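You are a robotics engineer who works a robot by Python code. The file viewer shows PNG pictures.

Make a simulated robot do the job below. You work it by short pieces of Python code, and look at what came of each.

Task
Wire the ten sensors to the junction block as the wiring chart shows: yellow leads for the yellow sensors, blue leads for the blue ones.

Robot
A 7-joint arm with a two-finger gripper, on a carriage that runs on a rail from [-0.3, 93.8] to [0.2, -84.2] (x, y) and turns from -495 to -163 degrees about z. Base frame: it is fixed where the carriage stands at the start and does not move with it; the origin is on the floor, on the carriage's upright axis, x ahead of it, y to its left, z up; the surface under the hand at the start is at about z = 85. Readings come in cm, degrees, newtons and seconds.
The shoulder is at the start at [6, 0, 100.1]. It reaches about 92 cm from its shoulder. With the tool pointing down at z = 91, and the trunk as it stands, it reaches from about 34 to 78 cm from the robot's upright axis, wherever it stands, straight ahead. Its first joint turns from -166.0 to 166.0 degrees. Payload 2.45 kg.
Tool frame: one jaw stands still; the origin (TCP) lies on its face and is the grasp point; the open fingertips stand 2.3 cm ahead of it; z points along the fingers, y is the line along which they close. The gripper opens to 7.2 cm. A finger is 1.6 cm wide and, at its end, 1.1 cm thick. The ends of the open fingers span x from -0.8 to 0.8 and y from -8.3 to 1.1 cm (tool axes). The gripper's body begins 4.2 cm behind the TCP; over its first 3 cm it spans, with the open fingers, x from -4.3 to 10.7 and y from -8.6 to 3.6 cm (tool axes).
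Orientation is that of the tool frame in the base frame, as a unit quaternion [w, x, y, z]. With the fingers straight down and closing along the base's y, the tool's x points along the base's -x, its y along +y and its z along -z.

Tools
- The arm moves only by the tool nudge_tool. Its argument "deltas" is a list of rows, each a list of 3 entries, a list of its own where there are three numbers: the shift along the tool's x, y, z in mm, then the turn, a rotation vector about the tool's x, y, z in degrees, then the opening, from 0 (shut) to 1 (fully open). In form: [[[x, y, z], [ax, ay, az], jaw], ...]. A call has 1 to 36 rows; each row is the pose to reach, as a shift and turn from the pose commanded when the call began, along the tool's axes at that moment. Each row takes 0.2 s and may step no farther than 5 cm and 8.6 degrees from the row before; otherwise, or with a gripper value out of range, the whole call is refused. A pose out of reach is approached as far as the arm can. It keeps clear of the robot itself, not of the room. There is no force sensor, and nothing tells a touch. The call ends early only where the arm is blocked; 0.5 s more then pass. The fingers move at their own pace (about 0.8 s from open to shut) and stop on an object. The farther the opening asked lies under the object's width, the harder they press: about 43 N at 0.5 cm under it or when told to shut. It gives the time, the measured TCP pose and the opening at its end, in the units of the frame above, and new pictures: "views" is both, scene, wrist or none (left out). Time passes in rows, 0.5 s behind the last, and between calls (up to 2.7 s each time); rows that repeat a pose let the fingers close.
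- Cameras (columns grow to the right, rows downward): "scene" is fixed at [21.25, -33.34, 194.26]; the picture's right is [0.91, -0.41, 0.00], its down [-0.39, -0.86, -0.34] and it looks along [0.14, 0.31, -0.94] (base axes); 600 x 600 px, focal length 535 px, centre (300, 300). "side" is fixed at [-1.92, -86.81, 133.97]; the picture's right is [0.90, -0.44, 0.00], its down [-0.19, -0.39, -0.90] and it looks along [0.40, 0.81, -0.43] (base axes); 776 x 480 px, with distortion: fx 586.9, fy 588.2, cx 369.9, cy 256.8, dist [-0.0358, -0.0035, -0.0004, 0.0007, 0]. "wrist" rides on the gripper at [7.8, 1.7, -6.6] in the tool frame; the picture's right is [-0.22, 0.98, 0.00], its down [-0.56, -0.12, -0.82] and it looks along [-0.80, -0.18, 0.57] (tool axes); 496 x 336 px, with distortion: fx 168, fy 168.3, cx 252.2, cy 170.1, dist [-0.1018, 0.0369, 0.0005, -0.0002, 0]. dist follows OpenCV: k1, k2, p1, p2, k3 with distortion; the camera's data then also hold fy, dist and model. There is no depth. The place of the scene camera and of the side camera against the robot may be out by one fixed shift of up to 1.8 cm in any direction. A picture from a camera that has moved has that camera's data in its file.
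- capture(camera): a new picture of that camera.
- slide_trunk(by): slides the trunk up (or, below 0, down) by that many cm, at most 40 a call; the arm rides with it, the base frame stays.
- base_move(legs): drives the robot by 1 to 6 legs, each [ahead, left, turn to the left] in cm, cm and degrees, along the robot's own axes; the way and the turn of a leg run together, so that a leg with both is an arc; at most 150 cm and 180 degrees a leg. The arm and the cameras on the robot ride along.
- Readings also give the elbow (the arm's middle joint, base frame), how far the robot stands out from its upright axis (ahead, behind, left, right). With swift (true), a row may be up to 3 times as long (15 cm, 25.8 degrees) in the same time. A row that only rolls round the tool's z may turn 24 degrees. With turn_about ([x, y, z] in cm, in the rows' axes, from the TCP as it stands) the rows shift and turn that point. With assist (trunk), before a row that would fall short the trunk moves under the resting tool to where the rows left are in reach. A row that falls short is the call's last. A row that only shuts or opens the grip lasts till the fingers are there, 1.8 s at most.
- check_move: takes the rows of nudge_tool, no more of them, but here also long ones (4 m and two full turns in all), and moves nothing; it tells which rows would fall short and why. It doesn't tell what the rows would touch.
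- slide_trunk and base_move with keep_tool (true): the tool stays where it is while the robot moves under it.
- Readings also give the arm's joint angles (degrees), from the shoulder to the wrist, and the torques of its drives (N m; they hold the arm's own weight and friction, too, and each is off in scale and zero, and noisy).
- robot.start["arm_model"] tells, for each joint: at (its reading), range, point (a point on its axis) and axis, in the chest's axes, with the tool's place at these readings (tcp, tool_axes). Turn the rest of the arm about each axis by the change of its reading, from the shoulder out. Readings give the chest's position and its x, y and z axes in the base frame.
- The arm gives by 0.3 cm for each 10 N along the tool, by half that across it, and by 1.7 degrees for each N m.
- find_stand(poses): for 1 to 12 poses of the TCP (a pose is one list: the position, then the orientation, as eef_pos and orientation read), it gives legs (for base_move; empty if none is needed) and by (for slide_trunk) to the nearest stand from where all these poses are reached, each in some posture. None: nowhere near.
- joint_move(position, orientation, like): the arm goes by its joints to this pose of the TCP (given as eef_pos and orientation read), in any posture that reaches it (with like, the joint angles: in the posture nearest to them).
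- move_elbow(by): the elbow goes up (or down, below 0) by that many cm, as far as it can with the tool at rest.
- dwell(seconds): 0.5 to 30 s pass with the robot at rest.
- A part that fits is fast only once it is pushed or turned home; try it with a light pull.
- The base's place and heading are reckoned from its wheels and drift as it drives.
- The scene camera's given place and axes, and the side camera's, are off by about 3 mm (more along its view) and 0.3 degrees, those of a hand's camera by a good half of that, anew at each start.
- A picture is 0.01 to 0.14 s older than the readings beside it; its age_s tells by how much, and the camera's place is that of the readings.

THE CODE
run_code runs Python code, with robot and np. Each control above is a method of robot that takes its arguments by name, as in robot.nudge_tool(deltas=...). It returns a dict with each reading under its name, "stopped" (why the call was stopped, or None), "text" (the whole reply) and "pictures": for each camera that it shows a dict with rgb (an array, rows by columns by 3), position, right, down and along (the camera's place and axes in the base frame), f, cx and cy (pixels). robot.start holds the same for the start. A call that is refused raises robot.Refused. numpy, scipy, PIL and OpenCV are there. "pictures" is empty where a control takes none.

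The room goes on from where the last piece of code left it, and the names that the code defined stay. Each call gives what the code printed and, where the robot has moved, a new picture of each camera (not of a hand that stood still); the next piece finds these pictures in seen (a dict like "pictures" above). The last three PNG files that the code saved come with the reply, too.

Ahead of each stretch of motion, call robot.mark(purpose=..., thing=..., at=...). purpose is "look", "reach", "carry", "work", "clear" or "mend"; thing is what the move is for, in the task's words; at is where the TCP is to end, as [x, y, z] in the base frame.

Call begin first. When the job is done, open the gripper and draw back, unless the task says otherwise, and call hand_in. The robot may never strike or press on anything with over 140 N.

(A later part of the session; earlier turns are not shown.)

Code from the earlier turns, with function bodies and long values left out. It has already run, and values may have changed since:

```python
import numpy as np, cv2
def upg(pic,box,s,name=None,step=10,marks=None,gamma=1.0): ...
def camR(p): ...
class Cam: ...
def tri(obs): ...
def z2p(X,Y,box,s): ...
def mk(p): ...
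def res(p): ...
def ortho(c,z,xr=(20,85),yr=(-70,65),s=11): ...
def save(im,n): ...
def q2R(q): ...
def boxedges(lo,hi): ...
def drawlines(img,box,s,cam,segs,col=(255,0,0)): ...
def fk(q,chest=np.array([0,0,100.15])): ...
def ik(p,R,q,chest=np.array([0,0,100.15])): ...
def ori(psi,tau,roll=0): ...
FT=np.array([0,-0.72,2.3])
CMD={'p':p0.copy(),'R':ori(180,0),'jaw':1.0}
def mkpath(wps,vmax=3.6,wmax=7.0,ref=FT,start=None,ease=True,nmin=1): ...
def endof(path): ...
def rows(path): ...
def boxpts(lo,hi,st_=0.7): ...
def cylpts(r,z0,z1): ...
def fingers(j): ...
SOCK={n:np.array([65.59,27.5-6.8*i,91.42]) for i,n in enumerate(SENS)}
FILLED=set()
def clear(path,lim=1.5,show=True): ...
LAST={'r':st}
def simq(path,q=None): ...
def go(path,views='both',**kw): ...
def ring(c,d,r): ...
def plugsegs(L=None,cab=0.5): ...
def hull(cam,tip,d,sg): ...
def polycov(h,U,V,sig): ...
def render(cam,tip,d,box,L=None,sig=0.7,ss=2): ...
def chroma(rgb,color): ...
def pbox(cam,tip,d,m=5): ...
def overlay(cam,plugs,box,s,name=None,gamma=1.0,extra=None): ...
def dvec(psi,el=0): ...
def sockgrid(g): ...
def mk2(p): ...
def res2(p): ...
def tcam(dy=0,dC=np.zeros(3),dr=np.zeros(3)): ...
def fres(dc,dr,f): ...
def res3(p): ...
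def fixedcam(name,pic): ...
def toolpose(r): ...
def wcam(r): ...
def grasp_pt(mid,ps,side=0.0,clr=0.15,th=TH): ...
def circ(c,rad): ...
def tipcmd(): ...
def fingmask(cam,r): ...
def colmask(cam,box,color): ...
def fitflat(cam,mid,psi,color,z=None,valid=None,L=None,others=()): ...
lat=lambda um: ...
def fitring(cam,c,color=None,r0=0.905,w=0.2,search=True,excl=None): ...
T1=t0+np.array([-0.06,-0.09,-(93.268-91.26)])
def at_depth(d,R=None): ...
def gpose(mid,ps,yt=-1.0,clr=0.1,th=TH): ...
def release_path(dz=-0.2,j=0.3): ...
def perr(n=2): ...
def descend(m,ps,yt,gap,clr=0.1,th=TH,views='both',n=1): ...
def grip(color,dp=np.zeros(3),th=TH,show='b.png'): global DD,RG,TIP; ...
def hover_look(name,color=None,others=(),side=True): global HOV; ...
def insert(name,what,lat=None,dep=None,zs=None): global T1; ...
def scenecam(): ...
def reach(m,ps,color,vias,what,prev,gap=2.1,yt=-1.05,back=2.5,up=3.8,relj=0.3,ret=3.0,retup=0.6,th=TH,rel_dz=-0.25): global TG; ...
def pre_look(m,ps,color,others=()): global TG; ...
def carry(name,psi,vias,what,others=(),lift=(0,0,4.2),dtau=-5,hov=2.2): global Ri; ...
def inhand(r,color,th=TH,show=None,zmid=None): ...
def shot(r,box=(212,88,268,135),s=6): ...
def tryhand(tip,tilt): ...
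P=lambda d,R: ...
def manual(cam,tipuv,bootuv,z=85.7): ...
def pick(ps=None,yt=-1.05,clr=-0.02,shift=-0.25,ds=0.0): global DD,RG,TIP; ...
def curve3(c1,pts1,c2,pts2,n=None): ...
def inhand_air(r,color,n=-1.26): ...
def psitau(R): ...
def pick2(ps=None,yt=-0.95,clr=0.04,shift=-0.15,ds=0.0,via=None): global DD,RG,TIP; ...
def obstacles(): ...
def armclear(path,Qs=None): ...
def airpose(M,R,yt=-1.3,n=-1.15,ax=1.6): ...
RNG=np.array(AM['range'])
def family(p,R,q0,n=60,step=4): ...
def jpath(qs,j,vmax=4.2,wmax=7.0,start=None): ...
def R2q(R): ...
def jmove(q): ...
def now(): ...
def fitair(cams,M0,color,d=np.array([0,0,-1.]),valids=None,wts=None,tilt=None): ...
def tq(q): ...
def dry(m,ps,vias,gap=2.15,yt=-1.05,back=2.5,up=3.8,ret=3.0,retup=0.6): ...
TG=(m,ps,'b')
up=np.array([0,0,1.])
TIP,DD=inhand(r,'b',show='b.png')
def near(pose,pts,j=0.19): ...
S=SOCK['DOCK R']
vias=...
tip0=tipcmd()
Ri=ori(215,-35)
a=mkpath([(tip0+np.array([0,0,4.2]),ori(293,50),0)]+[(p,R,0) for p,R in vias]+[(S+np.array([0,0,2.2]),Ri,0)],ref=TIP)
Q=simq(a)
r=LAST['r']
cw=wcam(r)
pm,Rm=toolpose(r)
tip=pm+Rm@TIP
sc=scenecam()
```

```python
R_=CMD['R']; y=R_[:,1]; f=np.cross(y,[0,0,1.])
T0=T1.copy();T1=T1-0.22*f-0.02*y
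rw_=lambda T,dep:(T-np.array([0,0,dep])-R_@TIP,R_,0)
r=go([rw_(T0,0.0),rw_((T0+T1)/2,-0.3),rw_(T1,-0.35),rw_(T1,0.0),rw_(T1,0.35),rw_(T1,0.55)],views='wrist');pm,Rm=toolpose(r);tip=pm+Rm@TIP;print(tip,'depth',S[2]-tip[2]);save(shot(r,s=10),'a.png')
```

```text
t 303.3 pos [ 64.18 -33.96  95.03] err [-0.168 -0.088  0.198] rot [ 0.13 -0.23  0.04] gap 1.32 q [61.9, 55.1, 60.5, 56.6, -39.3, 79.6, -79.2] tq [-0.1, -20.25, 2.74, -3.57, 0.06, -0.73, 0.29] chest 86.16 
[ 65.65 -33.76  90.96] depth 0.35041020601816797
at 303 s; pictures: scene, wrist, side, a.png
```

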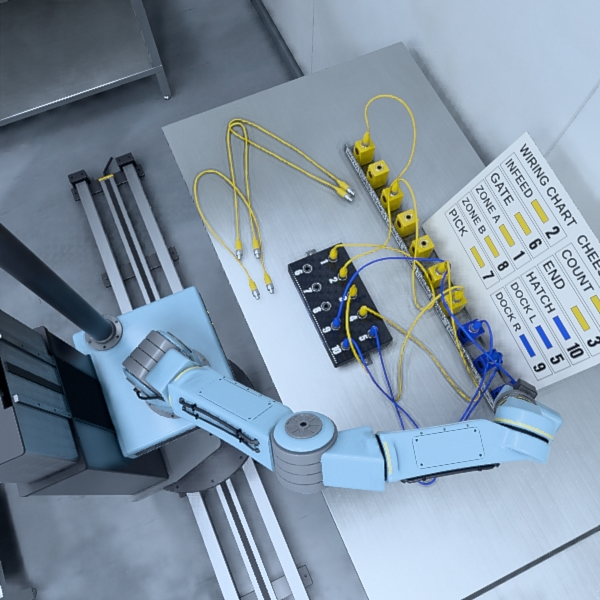

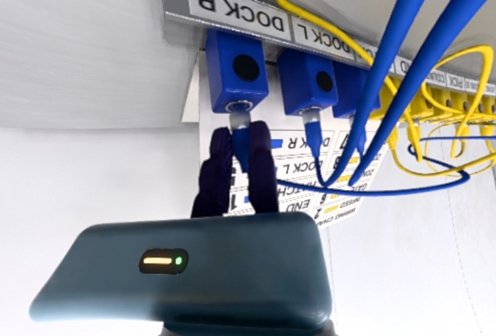

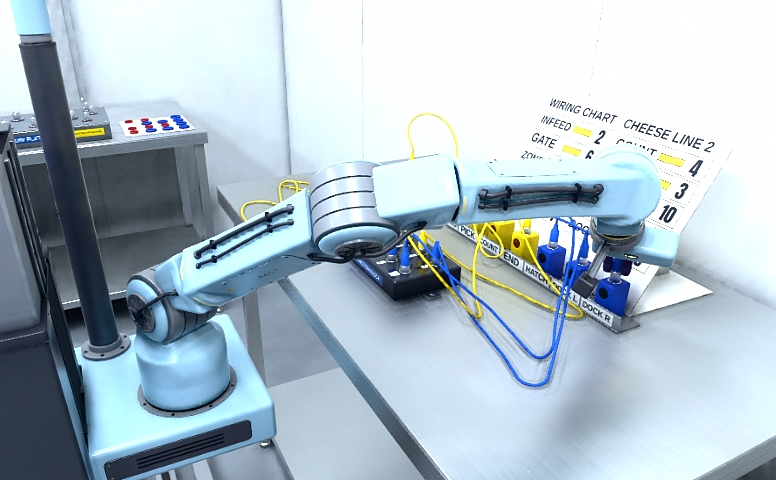

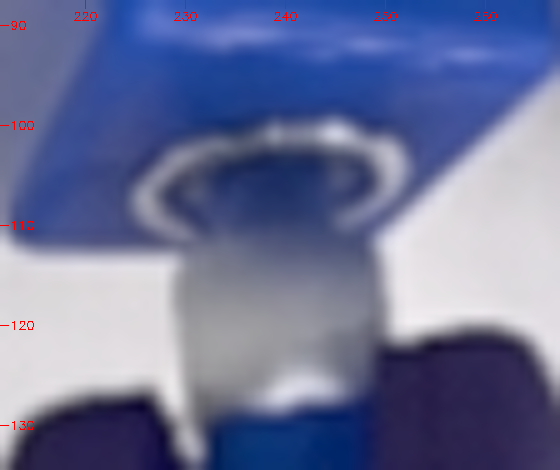

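```python
def home(name,what):
    R_=CMD['R'];S=SOCK[name];ims=[]
    robot.mark(purpose='work',thing=what+', push home and try with a light pull',at=[float(v) for v in at_depth(1.0,R_)[0]])
    r=go([at_depth(x,R_) for x in (0.95,1.35,1.7,1.75)],views='wrist');ims.append(shot(r,s=10));pm,Rm=toolpose(r);d=S[2]-(pm+Rm@TIP)[2];print('depth',round(d,2))
    if d>0.75:
        r=go([at_depth(x,R_) for x in (1.25,0.8)],views='wrist');ims.append(shot(r,s=10));pm,Rm=toolpose(r);d=S[2]-(pm+Rm@TIP)[2];print('depth',round(d,2));FILLED.add(name)
    save(np.hstack(ims),'a.png')
home('DOCK R','blue lead for DOCK R (sensor end)')
```

```text
t 304.3 pos [ 64.17 -33.94  94.34] err [-0.178 -0.068  0.708] rot [ 0.08 -0.78 -0.  ] gap 1.32 q [62.5, 55.3, 60.7, 58.0, -38.7, 77.5, -78.7] tq [-1.69, -15.25, 1.23, 0.84, -0.58, -0.19, 0.31] chest 86.18 
depth 0.95
t 305.0 pos [ 64.25 -33.95  94.4 ] err [-0.098 -0.078 -0.182] rot [ 0.06  0.12 -0.07] gap 1.32 q [61.9, 55.2, 60.0, 57.1, -39.1, 79.0, -79.0] tq [-1.36, -25.08, 5.29, -6.15, 0.71, -0.87, 0.2] chest 86.18 
depth 0.95
at 305 s; pictures: scene, wrist, side, a.png
```

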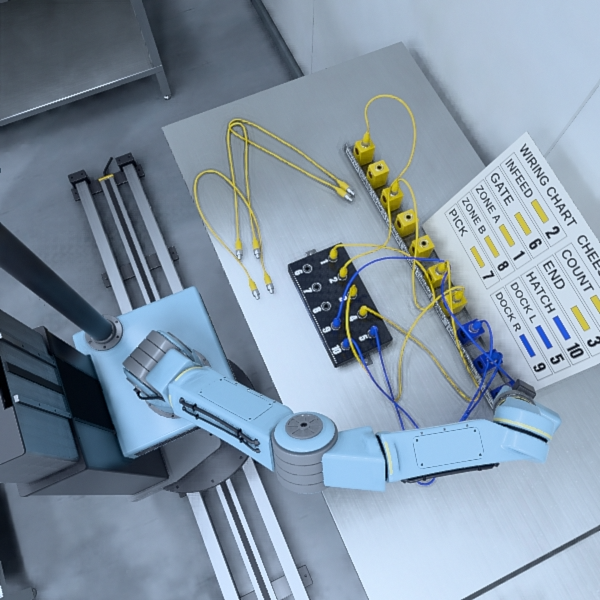

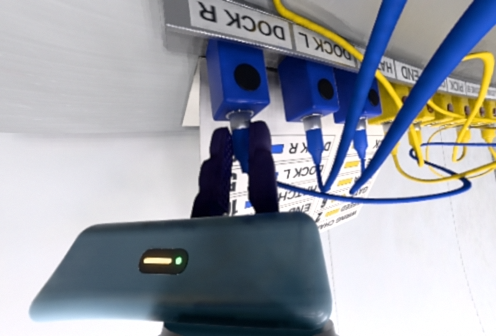

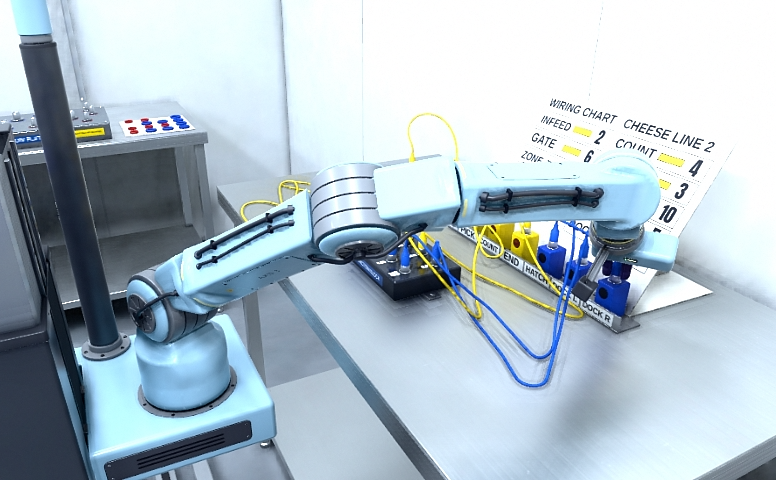

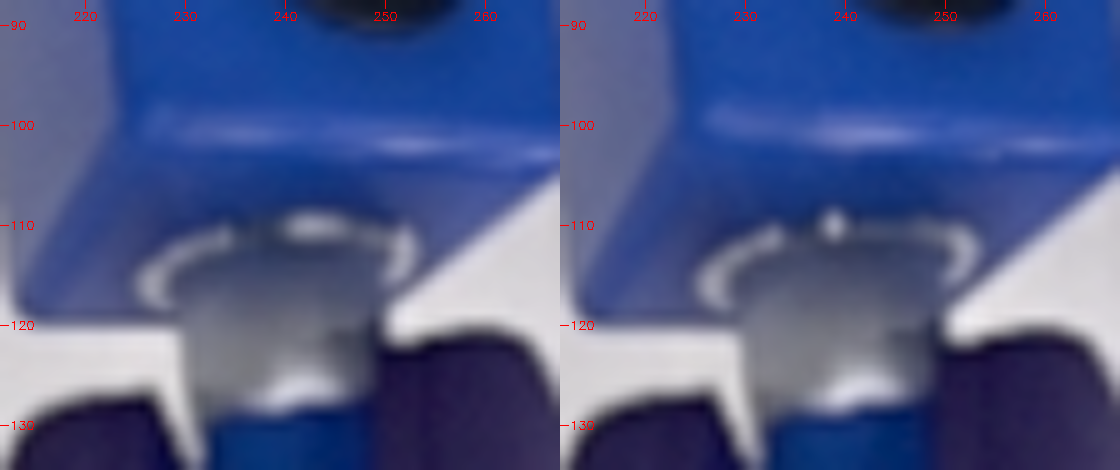

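```python
sc=scenecam()
mi,pi_,e=fitflat(sc,np.array([57.3,21.0,85.7]),295,'y',z=85.7,others=[(np.array([58.7,22.5,85.7])+2.8*dvec(289),dvec(289))]);mo,po,e2=fitflat(sc,np.array([58.7,22.5,85.7]),289,'y',z=85.7,others=[(mi+2.8*dvec(pi_),dvec(pi_))]);print(mi,pi_,mo,po)
mo=np.array([58.7,22.45,85.7])
for ps_ in (298,303,308):
    g,Rg=gpose(mo,ps_,-1.2,0.04);print(ps_,clear([(g-Rg@FT,Rg,2.4/7.2)],2.0,False))
vias=[((57,-35,105),ori(215,-30)),((46,-12,110),ori(225,-5)),((45,14,106),ori(265,25)),((51.5,28.5,96),ori(298,48))]
a,Q=dry(mo,305,vias,gap=2.4,yt=-1.2,back=4.0,up=3.0,ret=4,retup=1.0);print(robot.check_move(deltas=rows(a[:36]))['text'])
```

```text
[57.427 21.087 85.7  ] 296.66502441459284 [58.704 22.489 85.7  ] 295.8639768263919
298 {('body', 'rail'): (0.43, 0), ('body', 's_INFEED'): (0.43, 0), ('body', 'plug_INFEED'): (1.79, 0), ('fing', 'table'): (0.04, 0), ('fing', 'rail'): (1.77, 0)}
303 {('body', 'rail'): (1.16, 0), ('body', 's_INFEED'): (1.14, 0), ('fing', 'table'): (0.04, 0), ('fing', 'rail'): (1.8, 0)}
308 {('body', 'rail'): (1.85, 0), ('body', 's_INFEED'): (1.86, 0), ('fing', 'table'): (0.04, 0), ('fing', 'rail'): (1.86, 0)}
rows 29 near: {}
[ 62.  55.  60.  57. -39.  78. -79.] [ 25. -29. 108.]
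[ 63.  53.  60.  55. -39.  83. -81.] [ 24. -29. 109.]
[ 69.  42.  60.  54. -43. 101. -89.] [ 19. -25. 115.]
[ 76.  24.  65.  75. -40. 103. -87.] [ 14. -16. 123.]
[ 71.  11.  69.  84. -44. 109. -85.] [ 12.  -8. 126.]
[ 44.  15.  71.  86. -65. 122. -82.] [ 17.  -5. 125.]
[ 10.  24.  64.  85. -90. 137. -89.] [ 24.   0. 123.]
[ -17.   36.   50.   80. -111.  139.  -99.] [ 30.  10. 118.]
[ -15.   45.   50.   89. -122.  126.  -90.] [ 35.  10. 113.]
[ -14.   46.   50.   90. -123.  125.  -89.] [ 35.  10. 113.]
every row is in reach
at 305 s; pictures: scene, wrist, side
```

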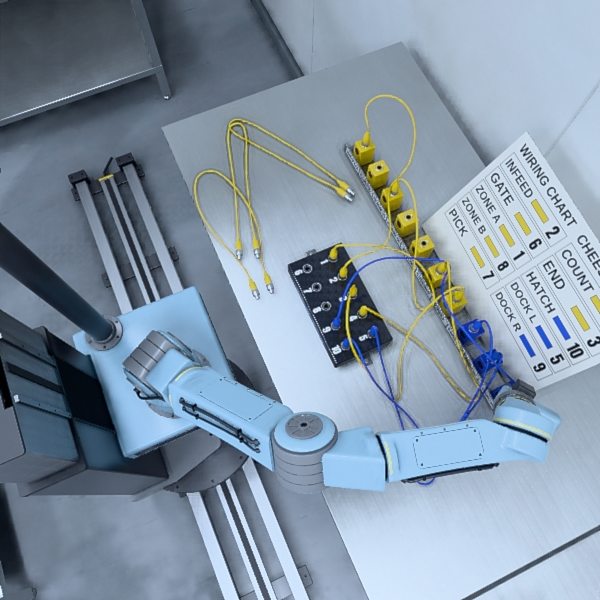

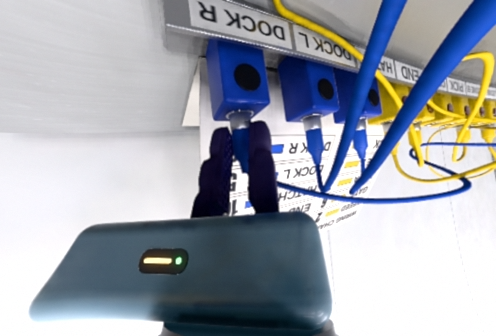

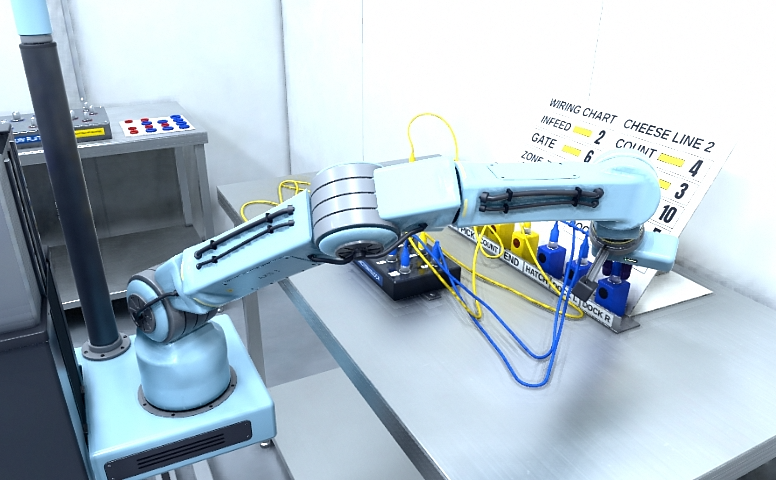

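```python
reach(mo,303,'y',vias,'yellow lead for GATE (sensor end)','blue lead for DOCK R (sensor end)',gap=2.4,yt=-1.2,back=4.0,up=3.0,ret=4,retup=1.0)
r=LAST['r'];cw=wcam(r);save(ortho(cw,85.6,(48,64),(15,34),48),'b.png')
cs_=fixedcam('side',robot.capture(camera='side')['pictures']['side']);sc=scenecam();save(np.hstack([upg(sc.rgb,(320,85,480,310),4),upg(cs_.rgb,(370,100,520,280),5)]),'c.png')
```

```text
rows 29 near: {}
every row is in reach [ -15.   46.   48.   88. -123.  127.  -90.]
t 305.7 pos [ 64.25 -33.46  94.37] err [0.103 0.125 0.038] rot [0.09 0.25 0.08] gap 2.13 q [62.2, 54.9, 60.2, 58.3, -38.7, 78.1, -78.4] tq [0.67, -23.65, 4.7, -5.56, 0.38, -0.61, 0.27] chest 86.21 
t 312.4 pos [54.65 26.38 90.04] err [-0.057 -0.016  0.065] rot [ 0.09  0.01 -0.1 ] gap 2.13 q [-15.4, 45.6, 47.6, 88.2, -121.6, 126.1, -89.4] tq [-0.07, -20.23, 3.24, -5.7, -0.73, -0.34, 0.37] chest 86.08 
plug [58.499 22.179 85.7  ] 289.9 e 0.21 moved [-0.201 -0.271]
at 312 s; pictures: scene, wrist, side, a.png, b.png, c.png
```

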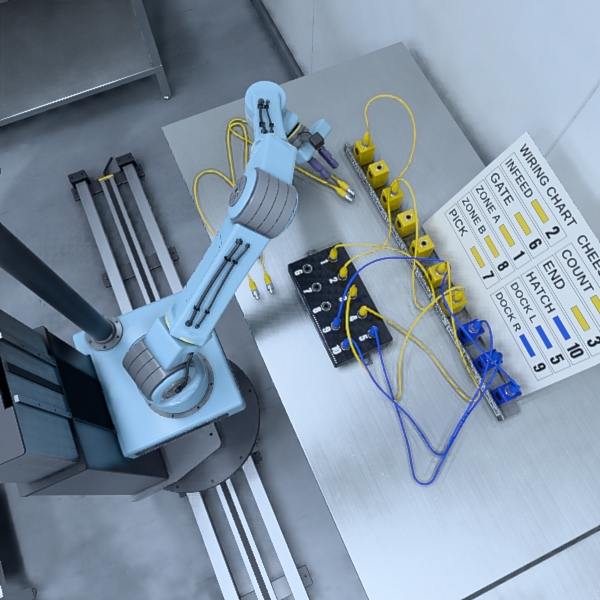

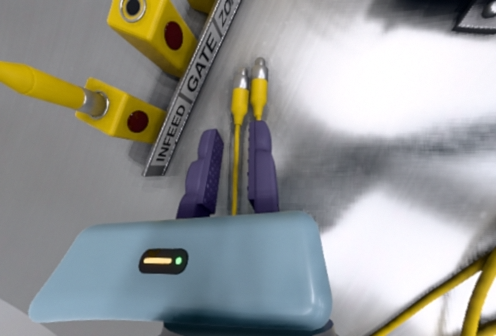

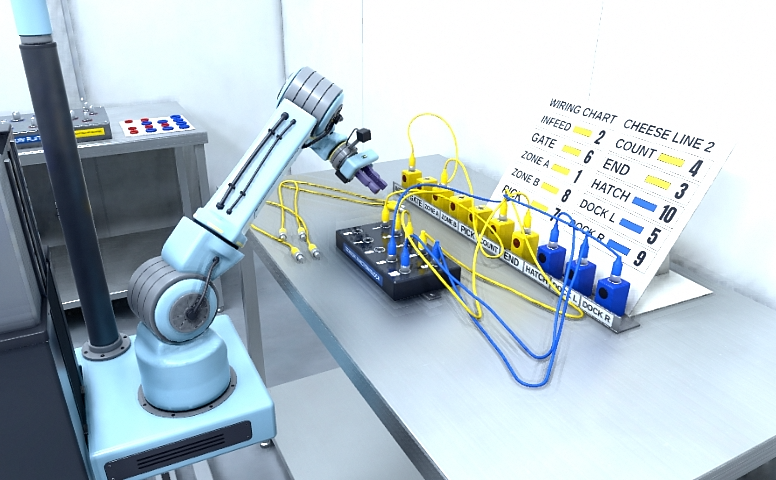

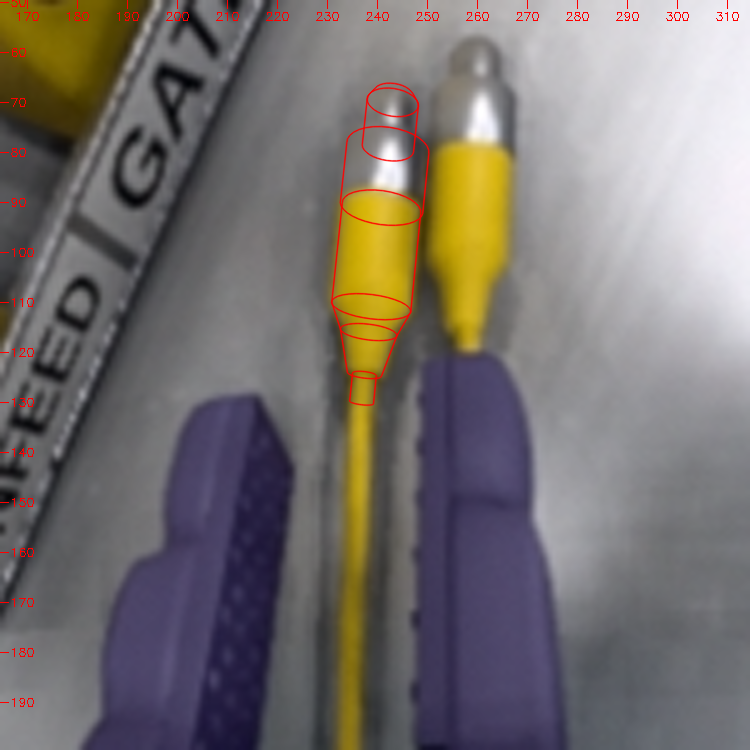

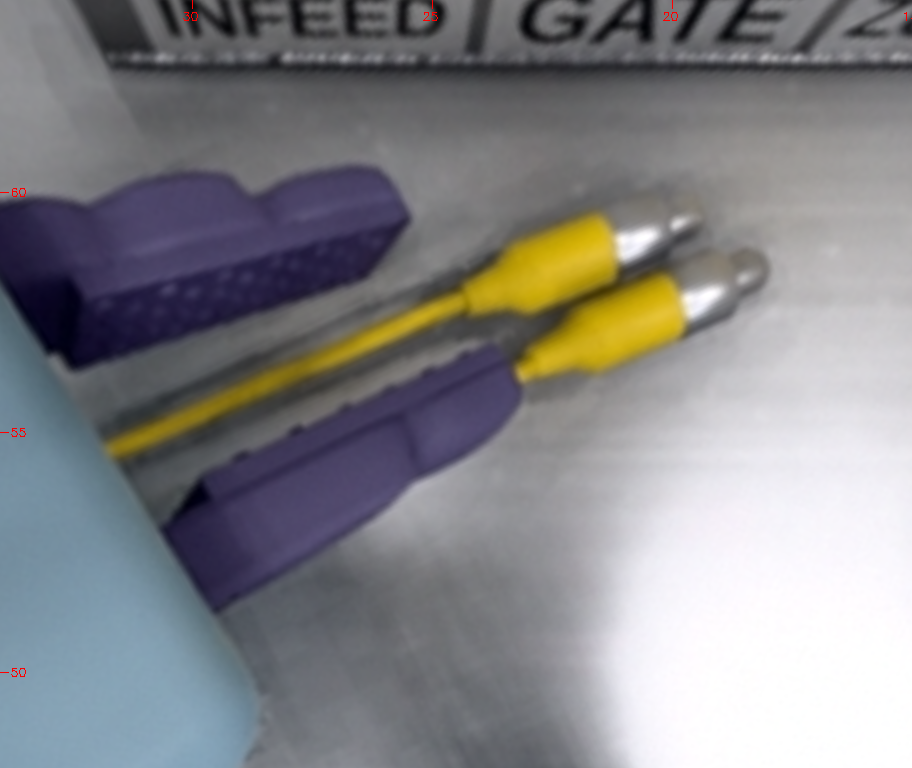

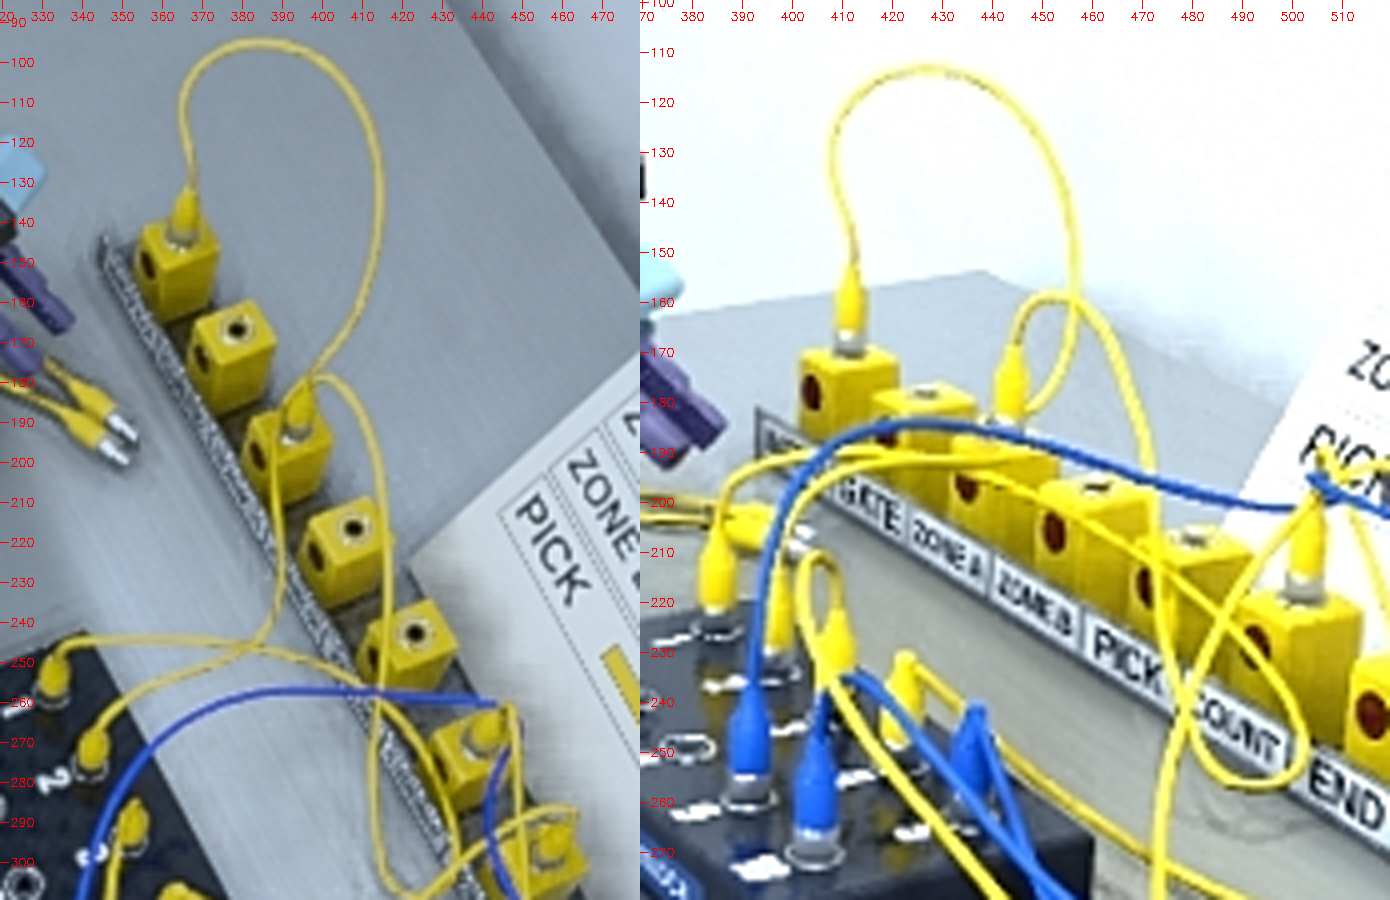

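```python
m,ps0,_=TG;ps=302;Rg=ori(ps,55);y=Rg[:,1];d=dvec(ps);e=perr(1)
co=np.array([cw.onz(uv,85.45) for uv in [(236.5,135),(235.5,150),(235,170)]]);print(co)
ci=np.array([sc.onz(uv,85.45)-np.array([0.1,0.25,0]) for uv in [(334,186.7),(328,183),(321,179.2)]]);print(ci)
g,_=gpose(m,ps,-1.15,0.06);g=g-e
gA=g-4.3*d;lo=np.interp(-4.76,((co-g)@d)[::-1],((co-g)@y)[::-1]);li=np.interp(-4.76,((ci-g)@d)[::-1],((ci-g)@y)[::-1]);print('cables at l',lo,li,'(FT frame; fixed face at +0.72)')
sh=(lo+li)/2-(0.72+0.55);gA=gA+sh*y;print('shift',sh)
im=ortho(cw,85.6,(48,64),(15,34),48)
for G,j,col in [(gA,3.3/7.2,(255,0,0)),(g,2.4/7.2,(0,160,0))]:
    pts=G-Rg@FT+fingers(j)@Rg.T
    for p in pts[pts[:,2]<85.9]: cv2.circle(im,(int((34-p[1])*48),int((64-p[0])*48)),2,col,-1)
for p in ci: cv2.circle(im,(int((34-p[1])*48),int((64-p[0])*48)),6,(0,0,255),2)
save(im,'a.png')
```

```text
[[57.466 25.207 85.45 ]
 [56.966 26.457 85.45 ]
 [56.234 28.088 85.45 ]]
[[56.317 23.211 85.45 ]
 [55.476 24.673 85.45 ]
 [54.43  26.264 85.45 ]]
cables at l -1.1951132845031565 1.0221898137880627 (FT frame; fixed face at +0.72)
shift -1.3564617353575468
at 312 s; pictures: a.png
```

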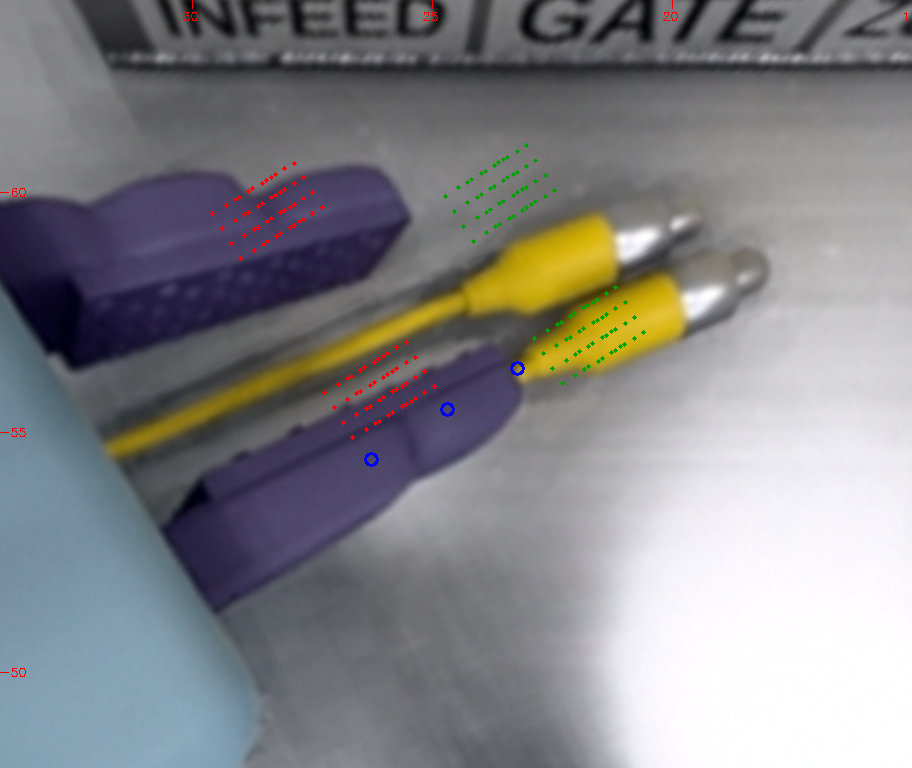

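```python
Jw=3.3/7.2;J=2.4/7.2;h=0.14*up
a=mkpath([(gA+1.6*up,Rg,Jw),(gA+h,Rg,Jw)],vmax=1.8)
a+=mkpath([(g-4.0*d+0.3*y+h,Rg,Jw),(g-2.9*d+1.0*y+h,Rg,Jw),(g-1.2*d+0.6*y+h,Rg,2.9/7.2),(g+0.05*up,Rg,J)],vmax=0.9,start=endof(a));o=clear(a,1.2)
r=go(a);pre_look(m,ps0,'y')
```

```text
rows 14 near: {('fing', 'table'): (0.02, 13), ('body', 's_INFEED'): (0.96, 13), ('body', 'rail'): (1.02, 13)}
t 315.7 pos [57.   22.91 86.95] err [ 0.119 -0.055  0.054] rot [ 0.   -0.07 -0.13] gap 2.43 q [-10.2, 48.5, 49.0, 91.0, -123.6, 122.9, -85.4] tq [0.58, -21.06, 3.25, -5.64, -0.9, -0.36, 0.46] chest 86.17 
plug [58.528 22.04  85.7  ] 293.2 e 0.09 moved [ 0.028 -0.139]
at 316 s; pictures: scene, wrist, side, a.png
```

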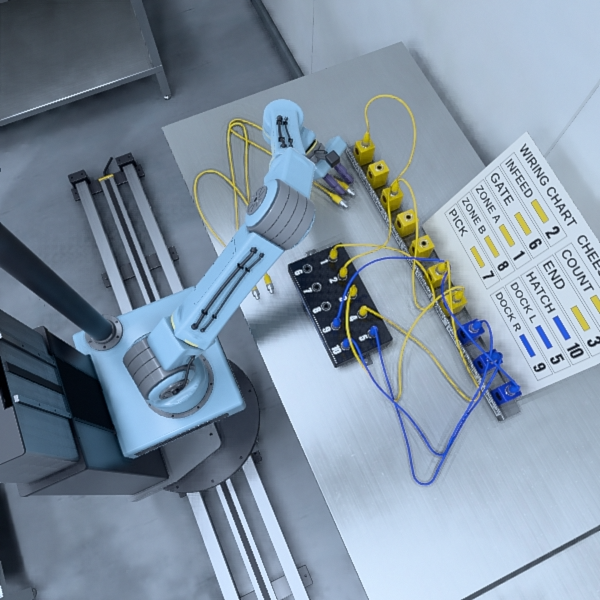

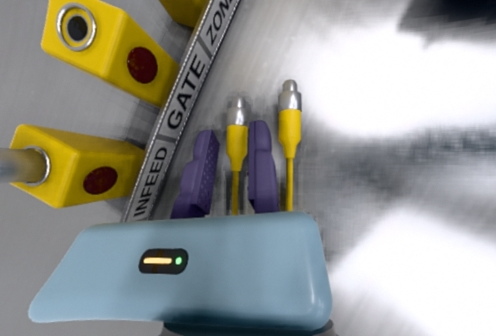

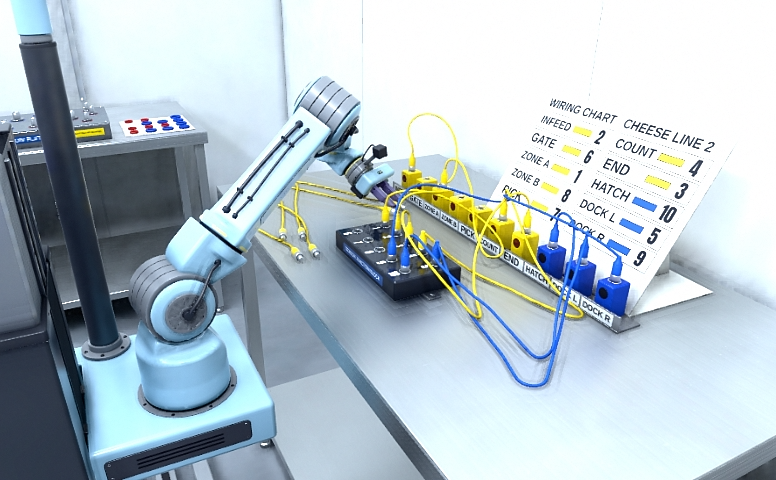

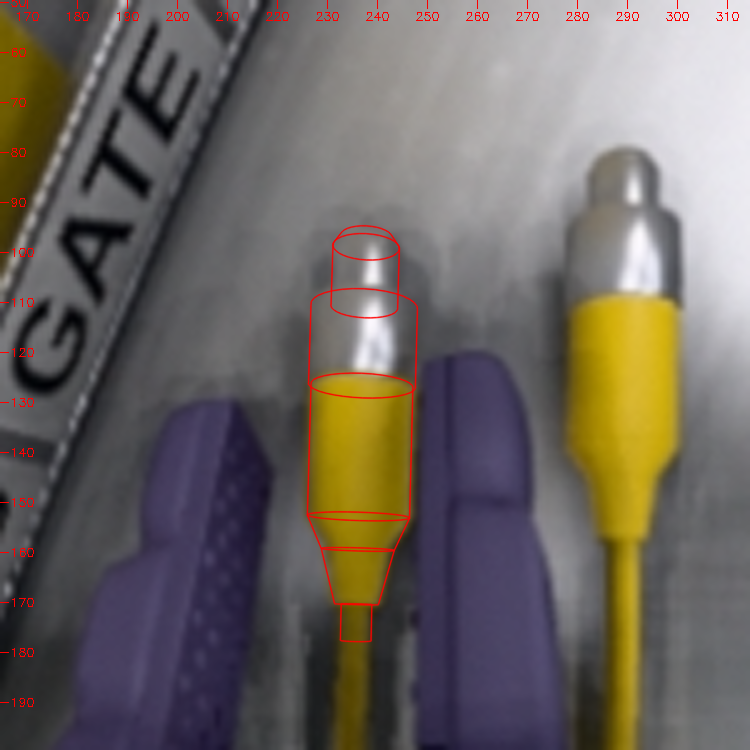

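```python
R_=CMD['R'];p_=CMD['p']+0.04*up
r=go([(p_,R_,0.25),(p_,R_,0),(p_,R_,0)],views='wrist');RG=r;TIP,DD=inhand(r,'y',show='b.png');print(TIP,DD)
S=SOCK['GATE']
for psi in (175,190,205):
    Ri=ori(psi,-35);tip0=tipcmd()
    vias=[((58.5,20.5,96.5),ori(272,22)),((62.5,20.6,97),ori((psi+215)/2,-22))]
    a=mkpath([(tip0+np.array([-1.0,0,4.2]),ori(302,50),0)]+[(p,R,0) for p,R in vias]+[(S+np.array([0,0,2.2]),Ri,0)],ref=TIP);clear(a,2.5);Q=simq(a);print(psi,Q.min(0).round(),Q.max(0).round(),Q[-1].round())
```

```text
t 317.0 pos [57.   22.91 86.95] err [ 0.119 -0.055  0.014] rot [-0.02  0.    0.01] gap 1.3 q [-10.2, 48.5, 49.0, 91.0, -123.6, 122.9, -85.4] tq [0.48, -20.63, 3.51, -4.8, -0.8, -0.22, 0.42] chest 86.17 
in hand mid [-0.065 -0.676  2.059] dir [0.573 0.006 0.82 ] e 0.13 tcp z 86.94 n -1.23 axial 1.65
[ 1.538 -0.71   4.354] [0.573 0.    0.82 ]
rows 26 near: {('body', 'rail'): (1.56, 0), ('body', 's_INFEED'): (1.31, 0), ('body', 'plug_INFEED'): (2.48, 0), ('fing', 'table'): (0.89, 0)}
175 [ -10.   43.   50.   58. -123.   93.  -98.] [ 19.  52.  90.  91. -93. 137.  46.] [  17.   52.   84.   84. -113.   93.   46.]
rows 24 near: {('body', 'rail'): (1.57, 0), ('body', 's_INFEED'): (1.32, 0), ('body', 'plug_INFEED'): (2.48, 0), ('fing', 'table'): (0.9, 0)}
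190 [ -10.   43.   50.   58. -123.   86.  -97.] [ 22.  54.  92.  91. -92. 137.  35.] [  22.   54.   90.   87. -109.   86.   35.]
rows 23 near: {('body', 'rail'): (1.55, 0), ('body', 's_INFEED'): (1.31, 0), ('body', 'plug_INFEED'): (2.47, 0), ('fing', 'table'): (0.88, 0)}
205 [ -10.   43.   50.   58. -123.   81.  -97.] [ 26.  58.  95.  91. -92. 137.  20.] [  26.   58.   95.   88. -105.   81.   20.]
at 317 s; pictures: scene, wrist, side, b.png
```

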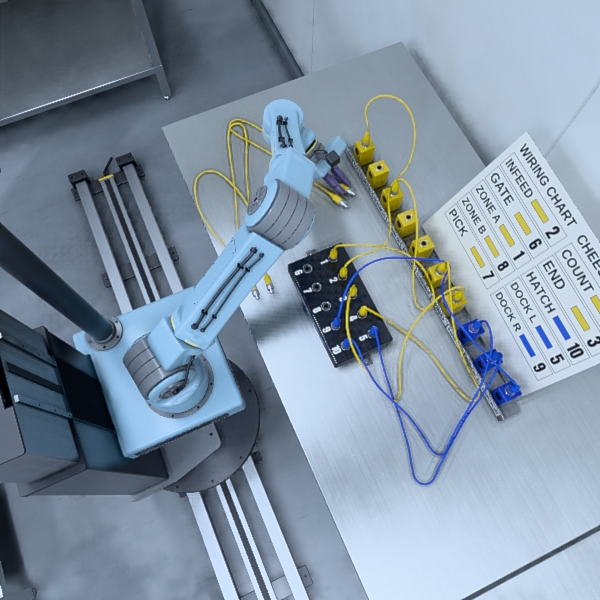

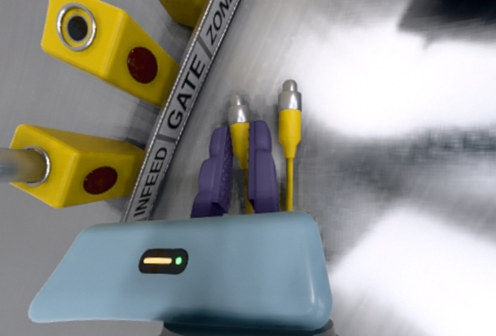

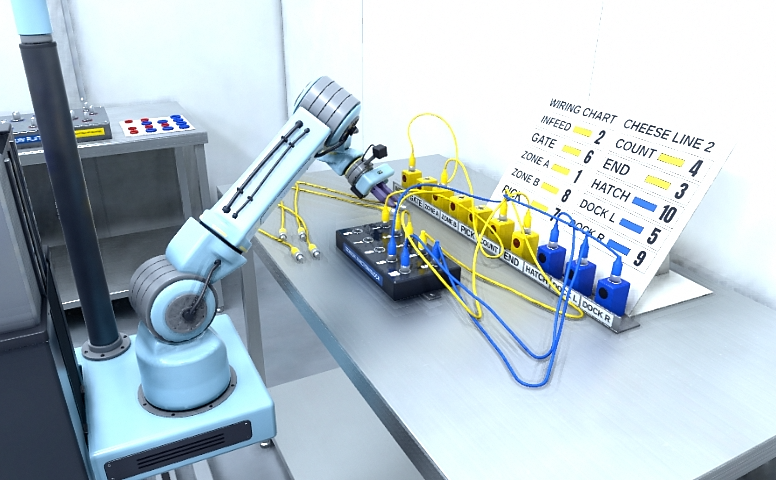

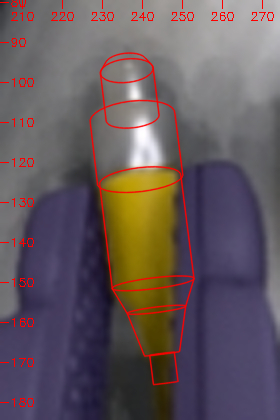

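```python
carry('GATE',178,[((55.5,20.0,95.5),ori(268,25)),((59.5,20.2,96.5),ori(215,-15))],'yellow lead for GATE (sensor end)',lift=(-1.0,0,4.2))
```

```text
rows 26 near: {('body', 's_INFEED'): (1.28, 0), ('fing', 'table'): (0.89, 0)}
every row is in reach [  18.   52.   85.   85. -112.   91.   44.]
t 322.7 pos [64.61 21.64 97.89] err [-0.004 -0.068 -0.056] rot [ 0.   -0.06  0.08] gap 1.3 q [17.5, 52.3, 85.4, 84.5, -112.5, 92.1, 43.9] tq [0.34, -19.48, 5.91, -4.35, -0.69, -0.71, 0.19] chest 85.99 
  GATE [65.708 20.784 91.31 ] d [-0.082 -0.016] r 0.866 e 16.0
tip [65.811 20.928 93.536] socket-tip [-0.103 -0.143 -2.226] lat -0.145 depth -0.098
at 323 s; pictures: scene, wrist, side, a.png
```

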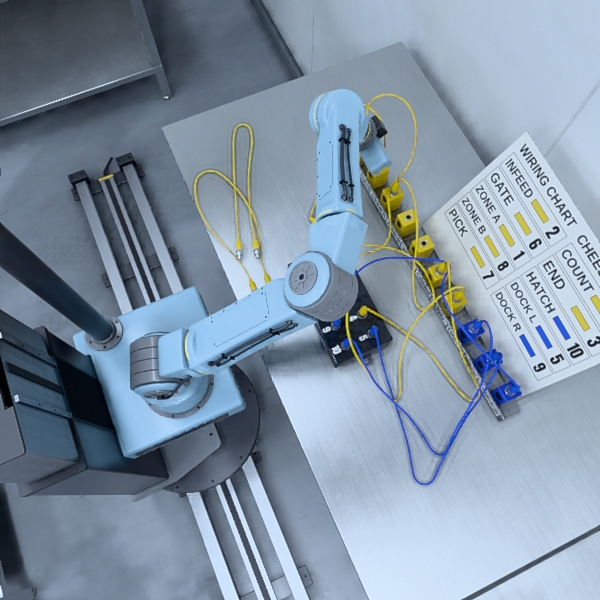

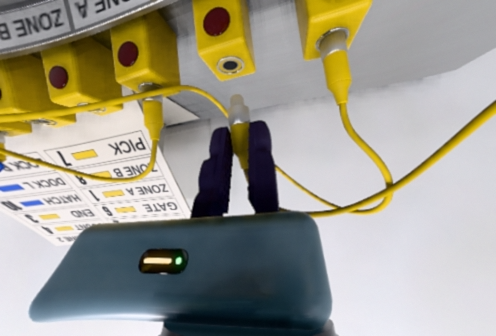

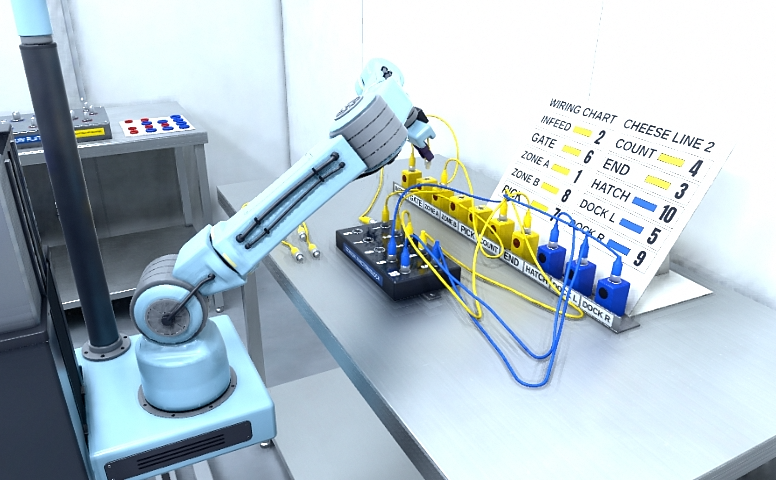

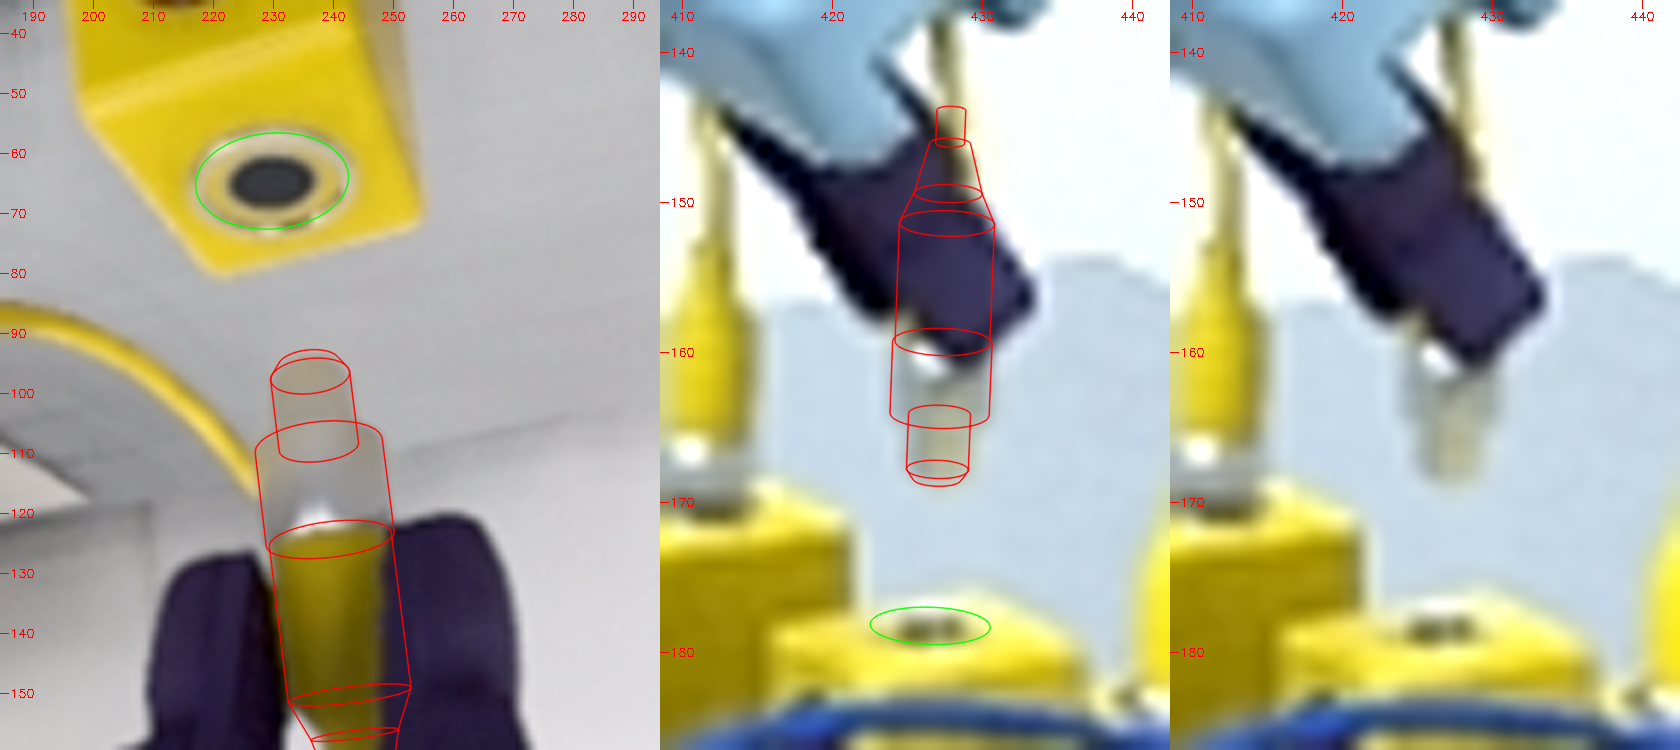

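```python
insert('GATE','yellow lead for GATE (sensor end)')
cs_=fixedcam('side',robot.capture(camera='side')['pictures']['side']);sc=scenecam();save(np.hstack([upg(sc.rgb,(270,100,400,280),6),upg(cs_.rgb,(320,120,440,255),8)]),'c.png')
```

```text
corr lat -0.15 dep -0.10 dz -2.23
t 324.1 pos [64.5  21.56 95.5 ] err [-0.011 -0.007  0.33 ] rot [-0.08 -0.38 -0.06] gap 1.3 q [18.4, 54.6, 85.7, 88.3, -115.5, 91.0, 47.6] tq [0.34, -16.47, 4.59, -2.19, 0.01, -0.23, 0.35] chest 86.2 
depth 0.23
t 324.9 pos [64.44 21.5  94.65] err [-0.071 -0.067  0.68 ] rot [-0.12 -1.    0.04] gap 1.3 q [18.6, 55.0, 85.3, 89.4, -116.3, 90.3, 49.1] tq [-0.62, -12.44, 1.94, 0.75, 1.55, 0.62, 0.39] chest 86.21 
depth 0.96
t 325.6 pos [64.51 21.54 94.78] err [-0.001 -0.027 -0.14 ] rot [-0.07  0.09 -0.06] gap 1.3 q [18.5, 54.8, 85.2, 88.6, -115.1, 90.5, 48.0] tq [-0.07, -22.04, 7.34, -5.5, -1.29, -0.8, 0.22] chest 86.16 
depth 0.96
at 326 s; pictures: scene, wrist, side, a.png, c.png
```

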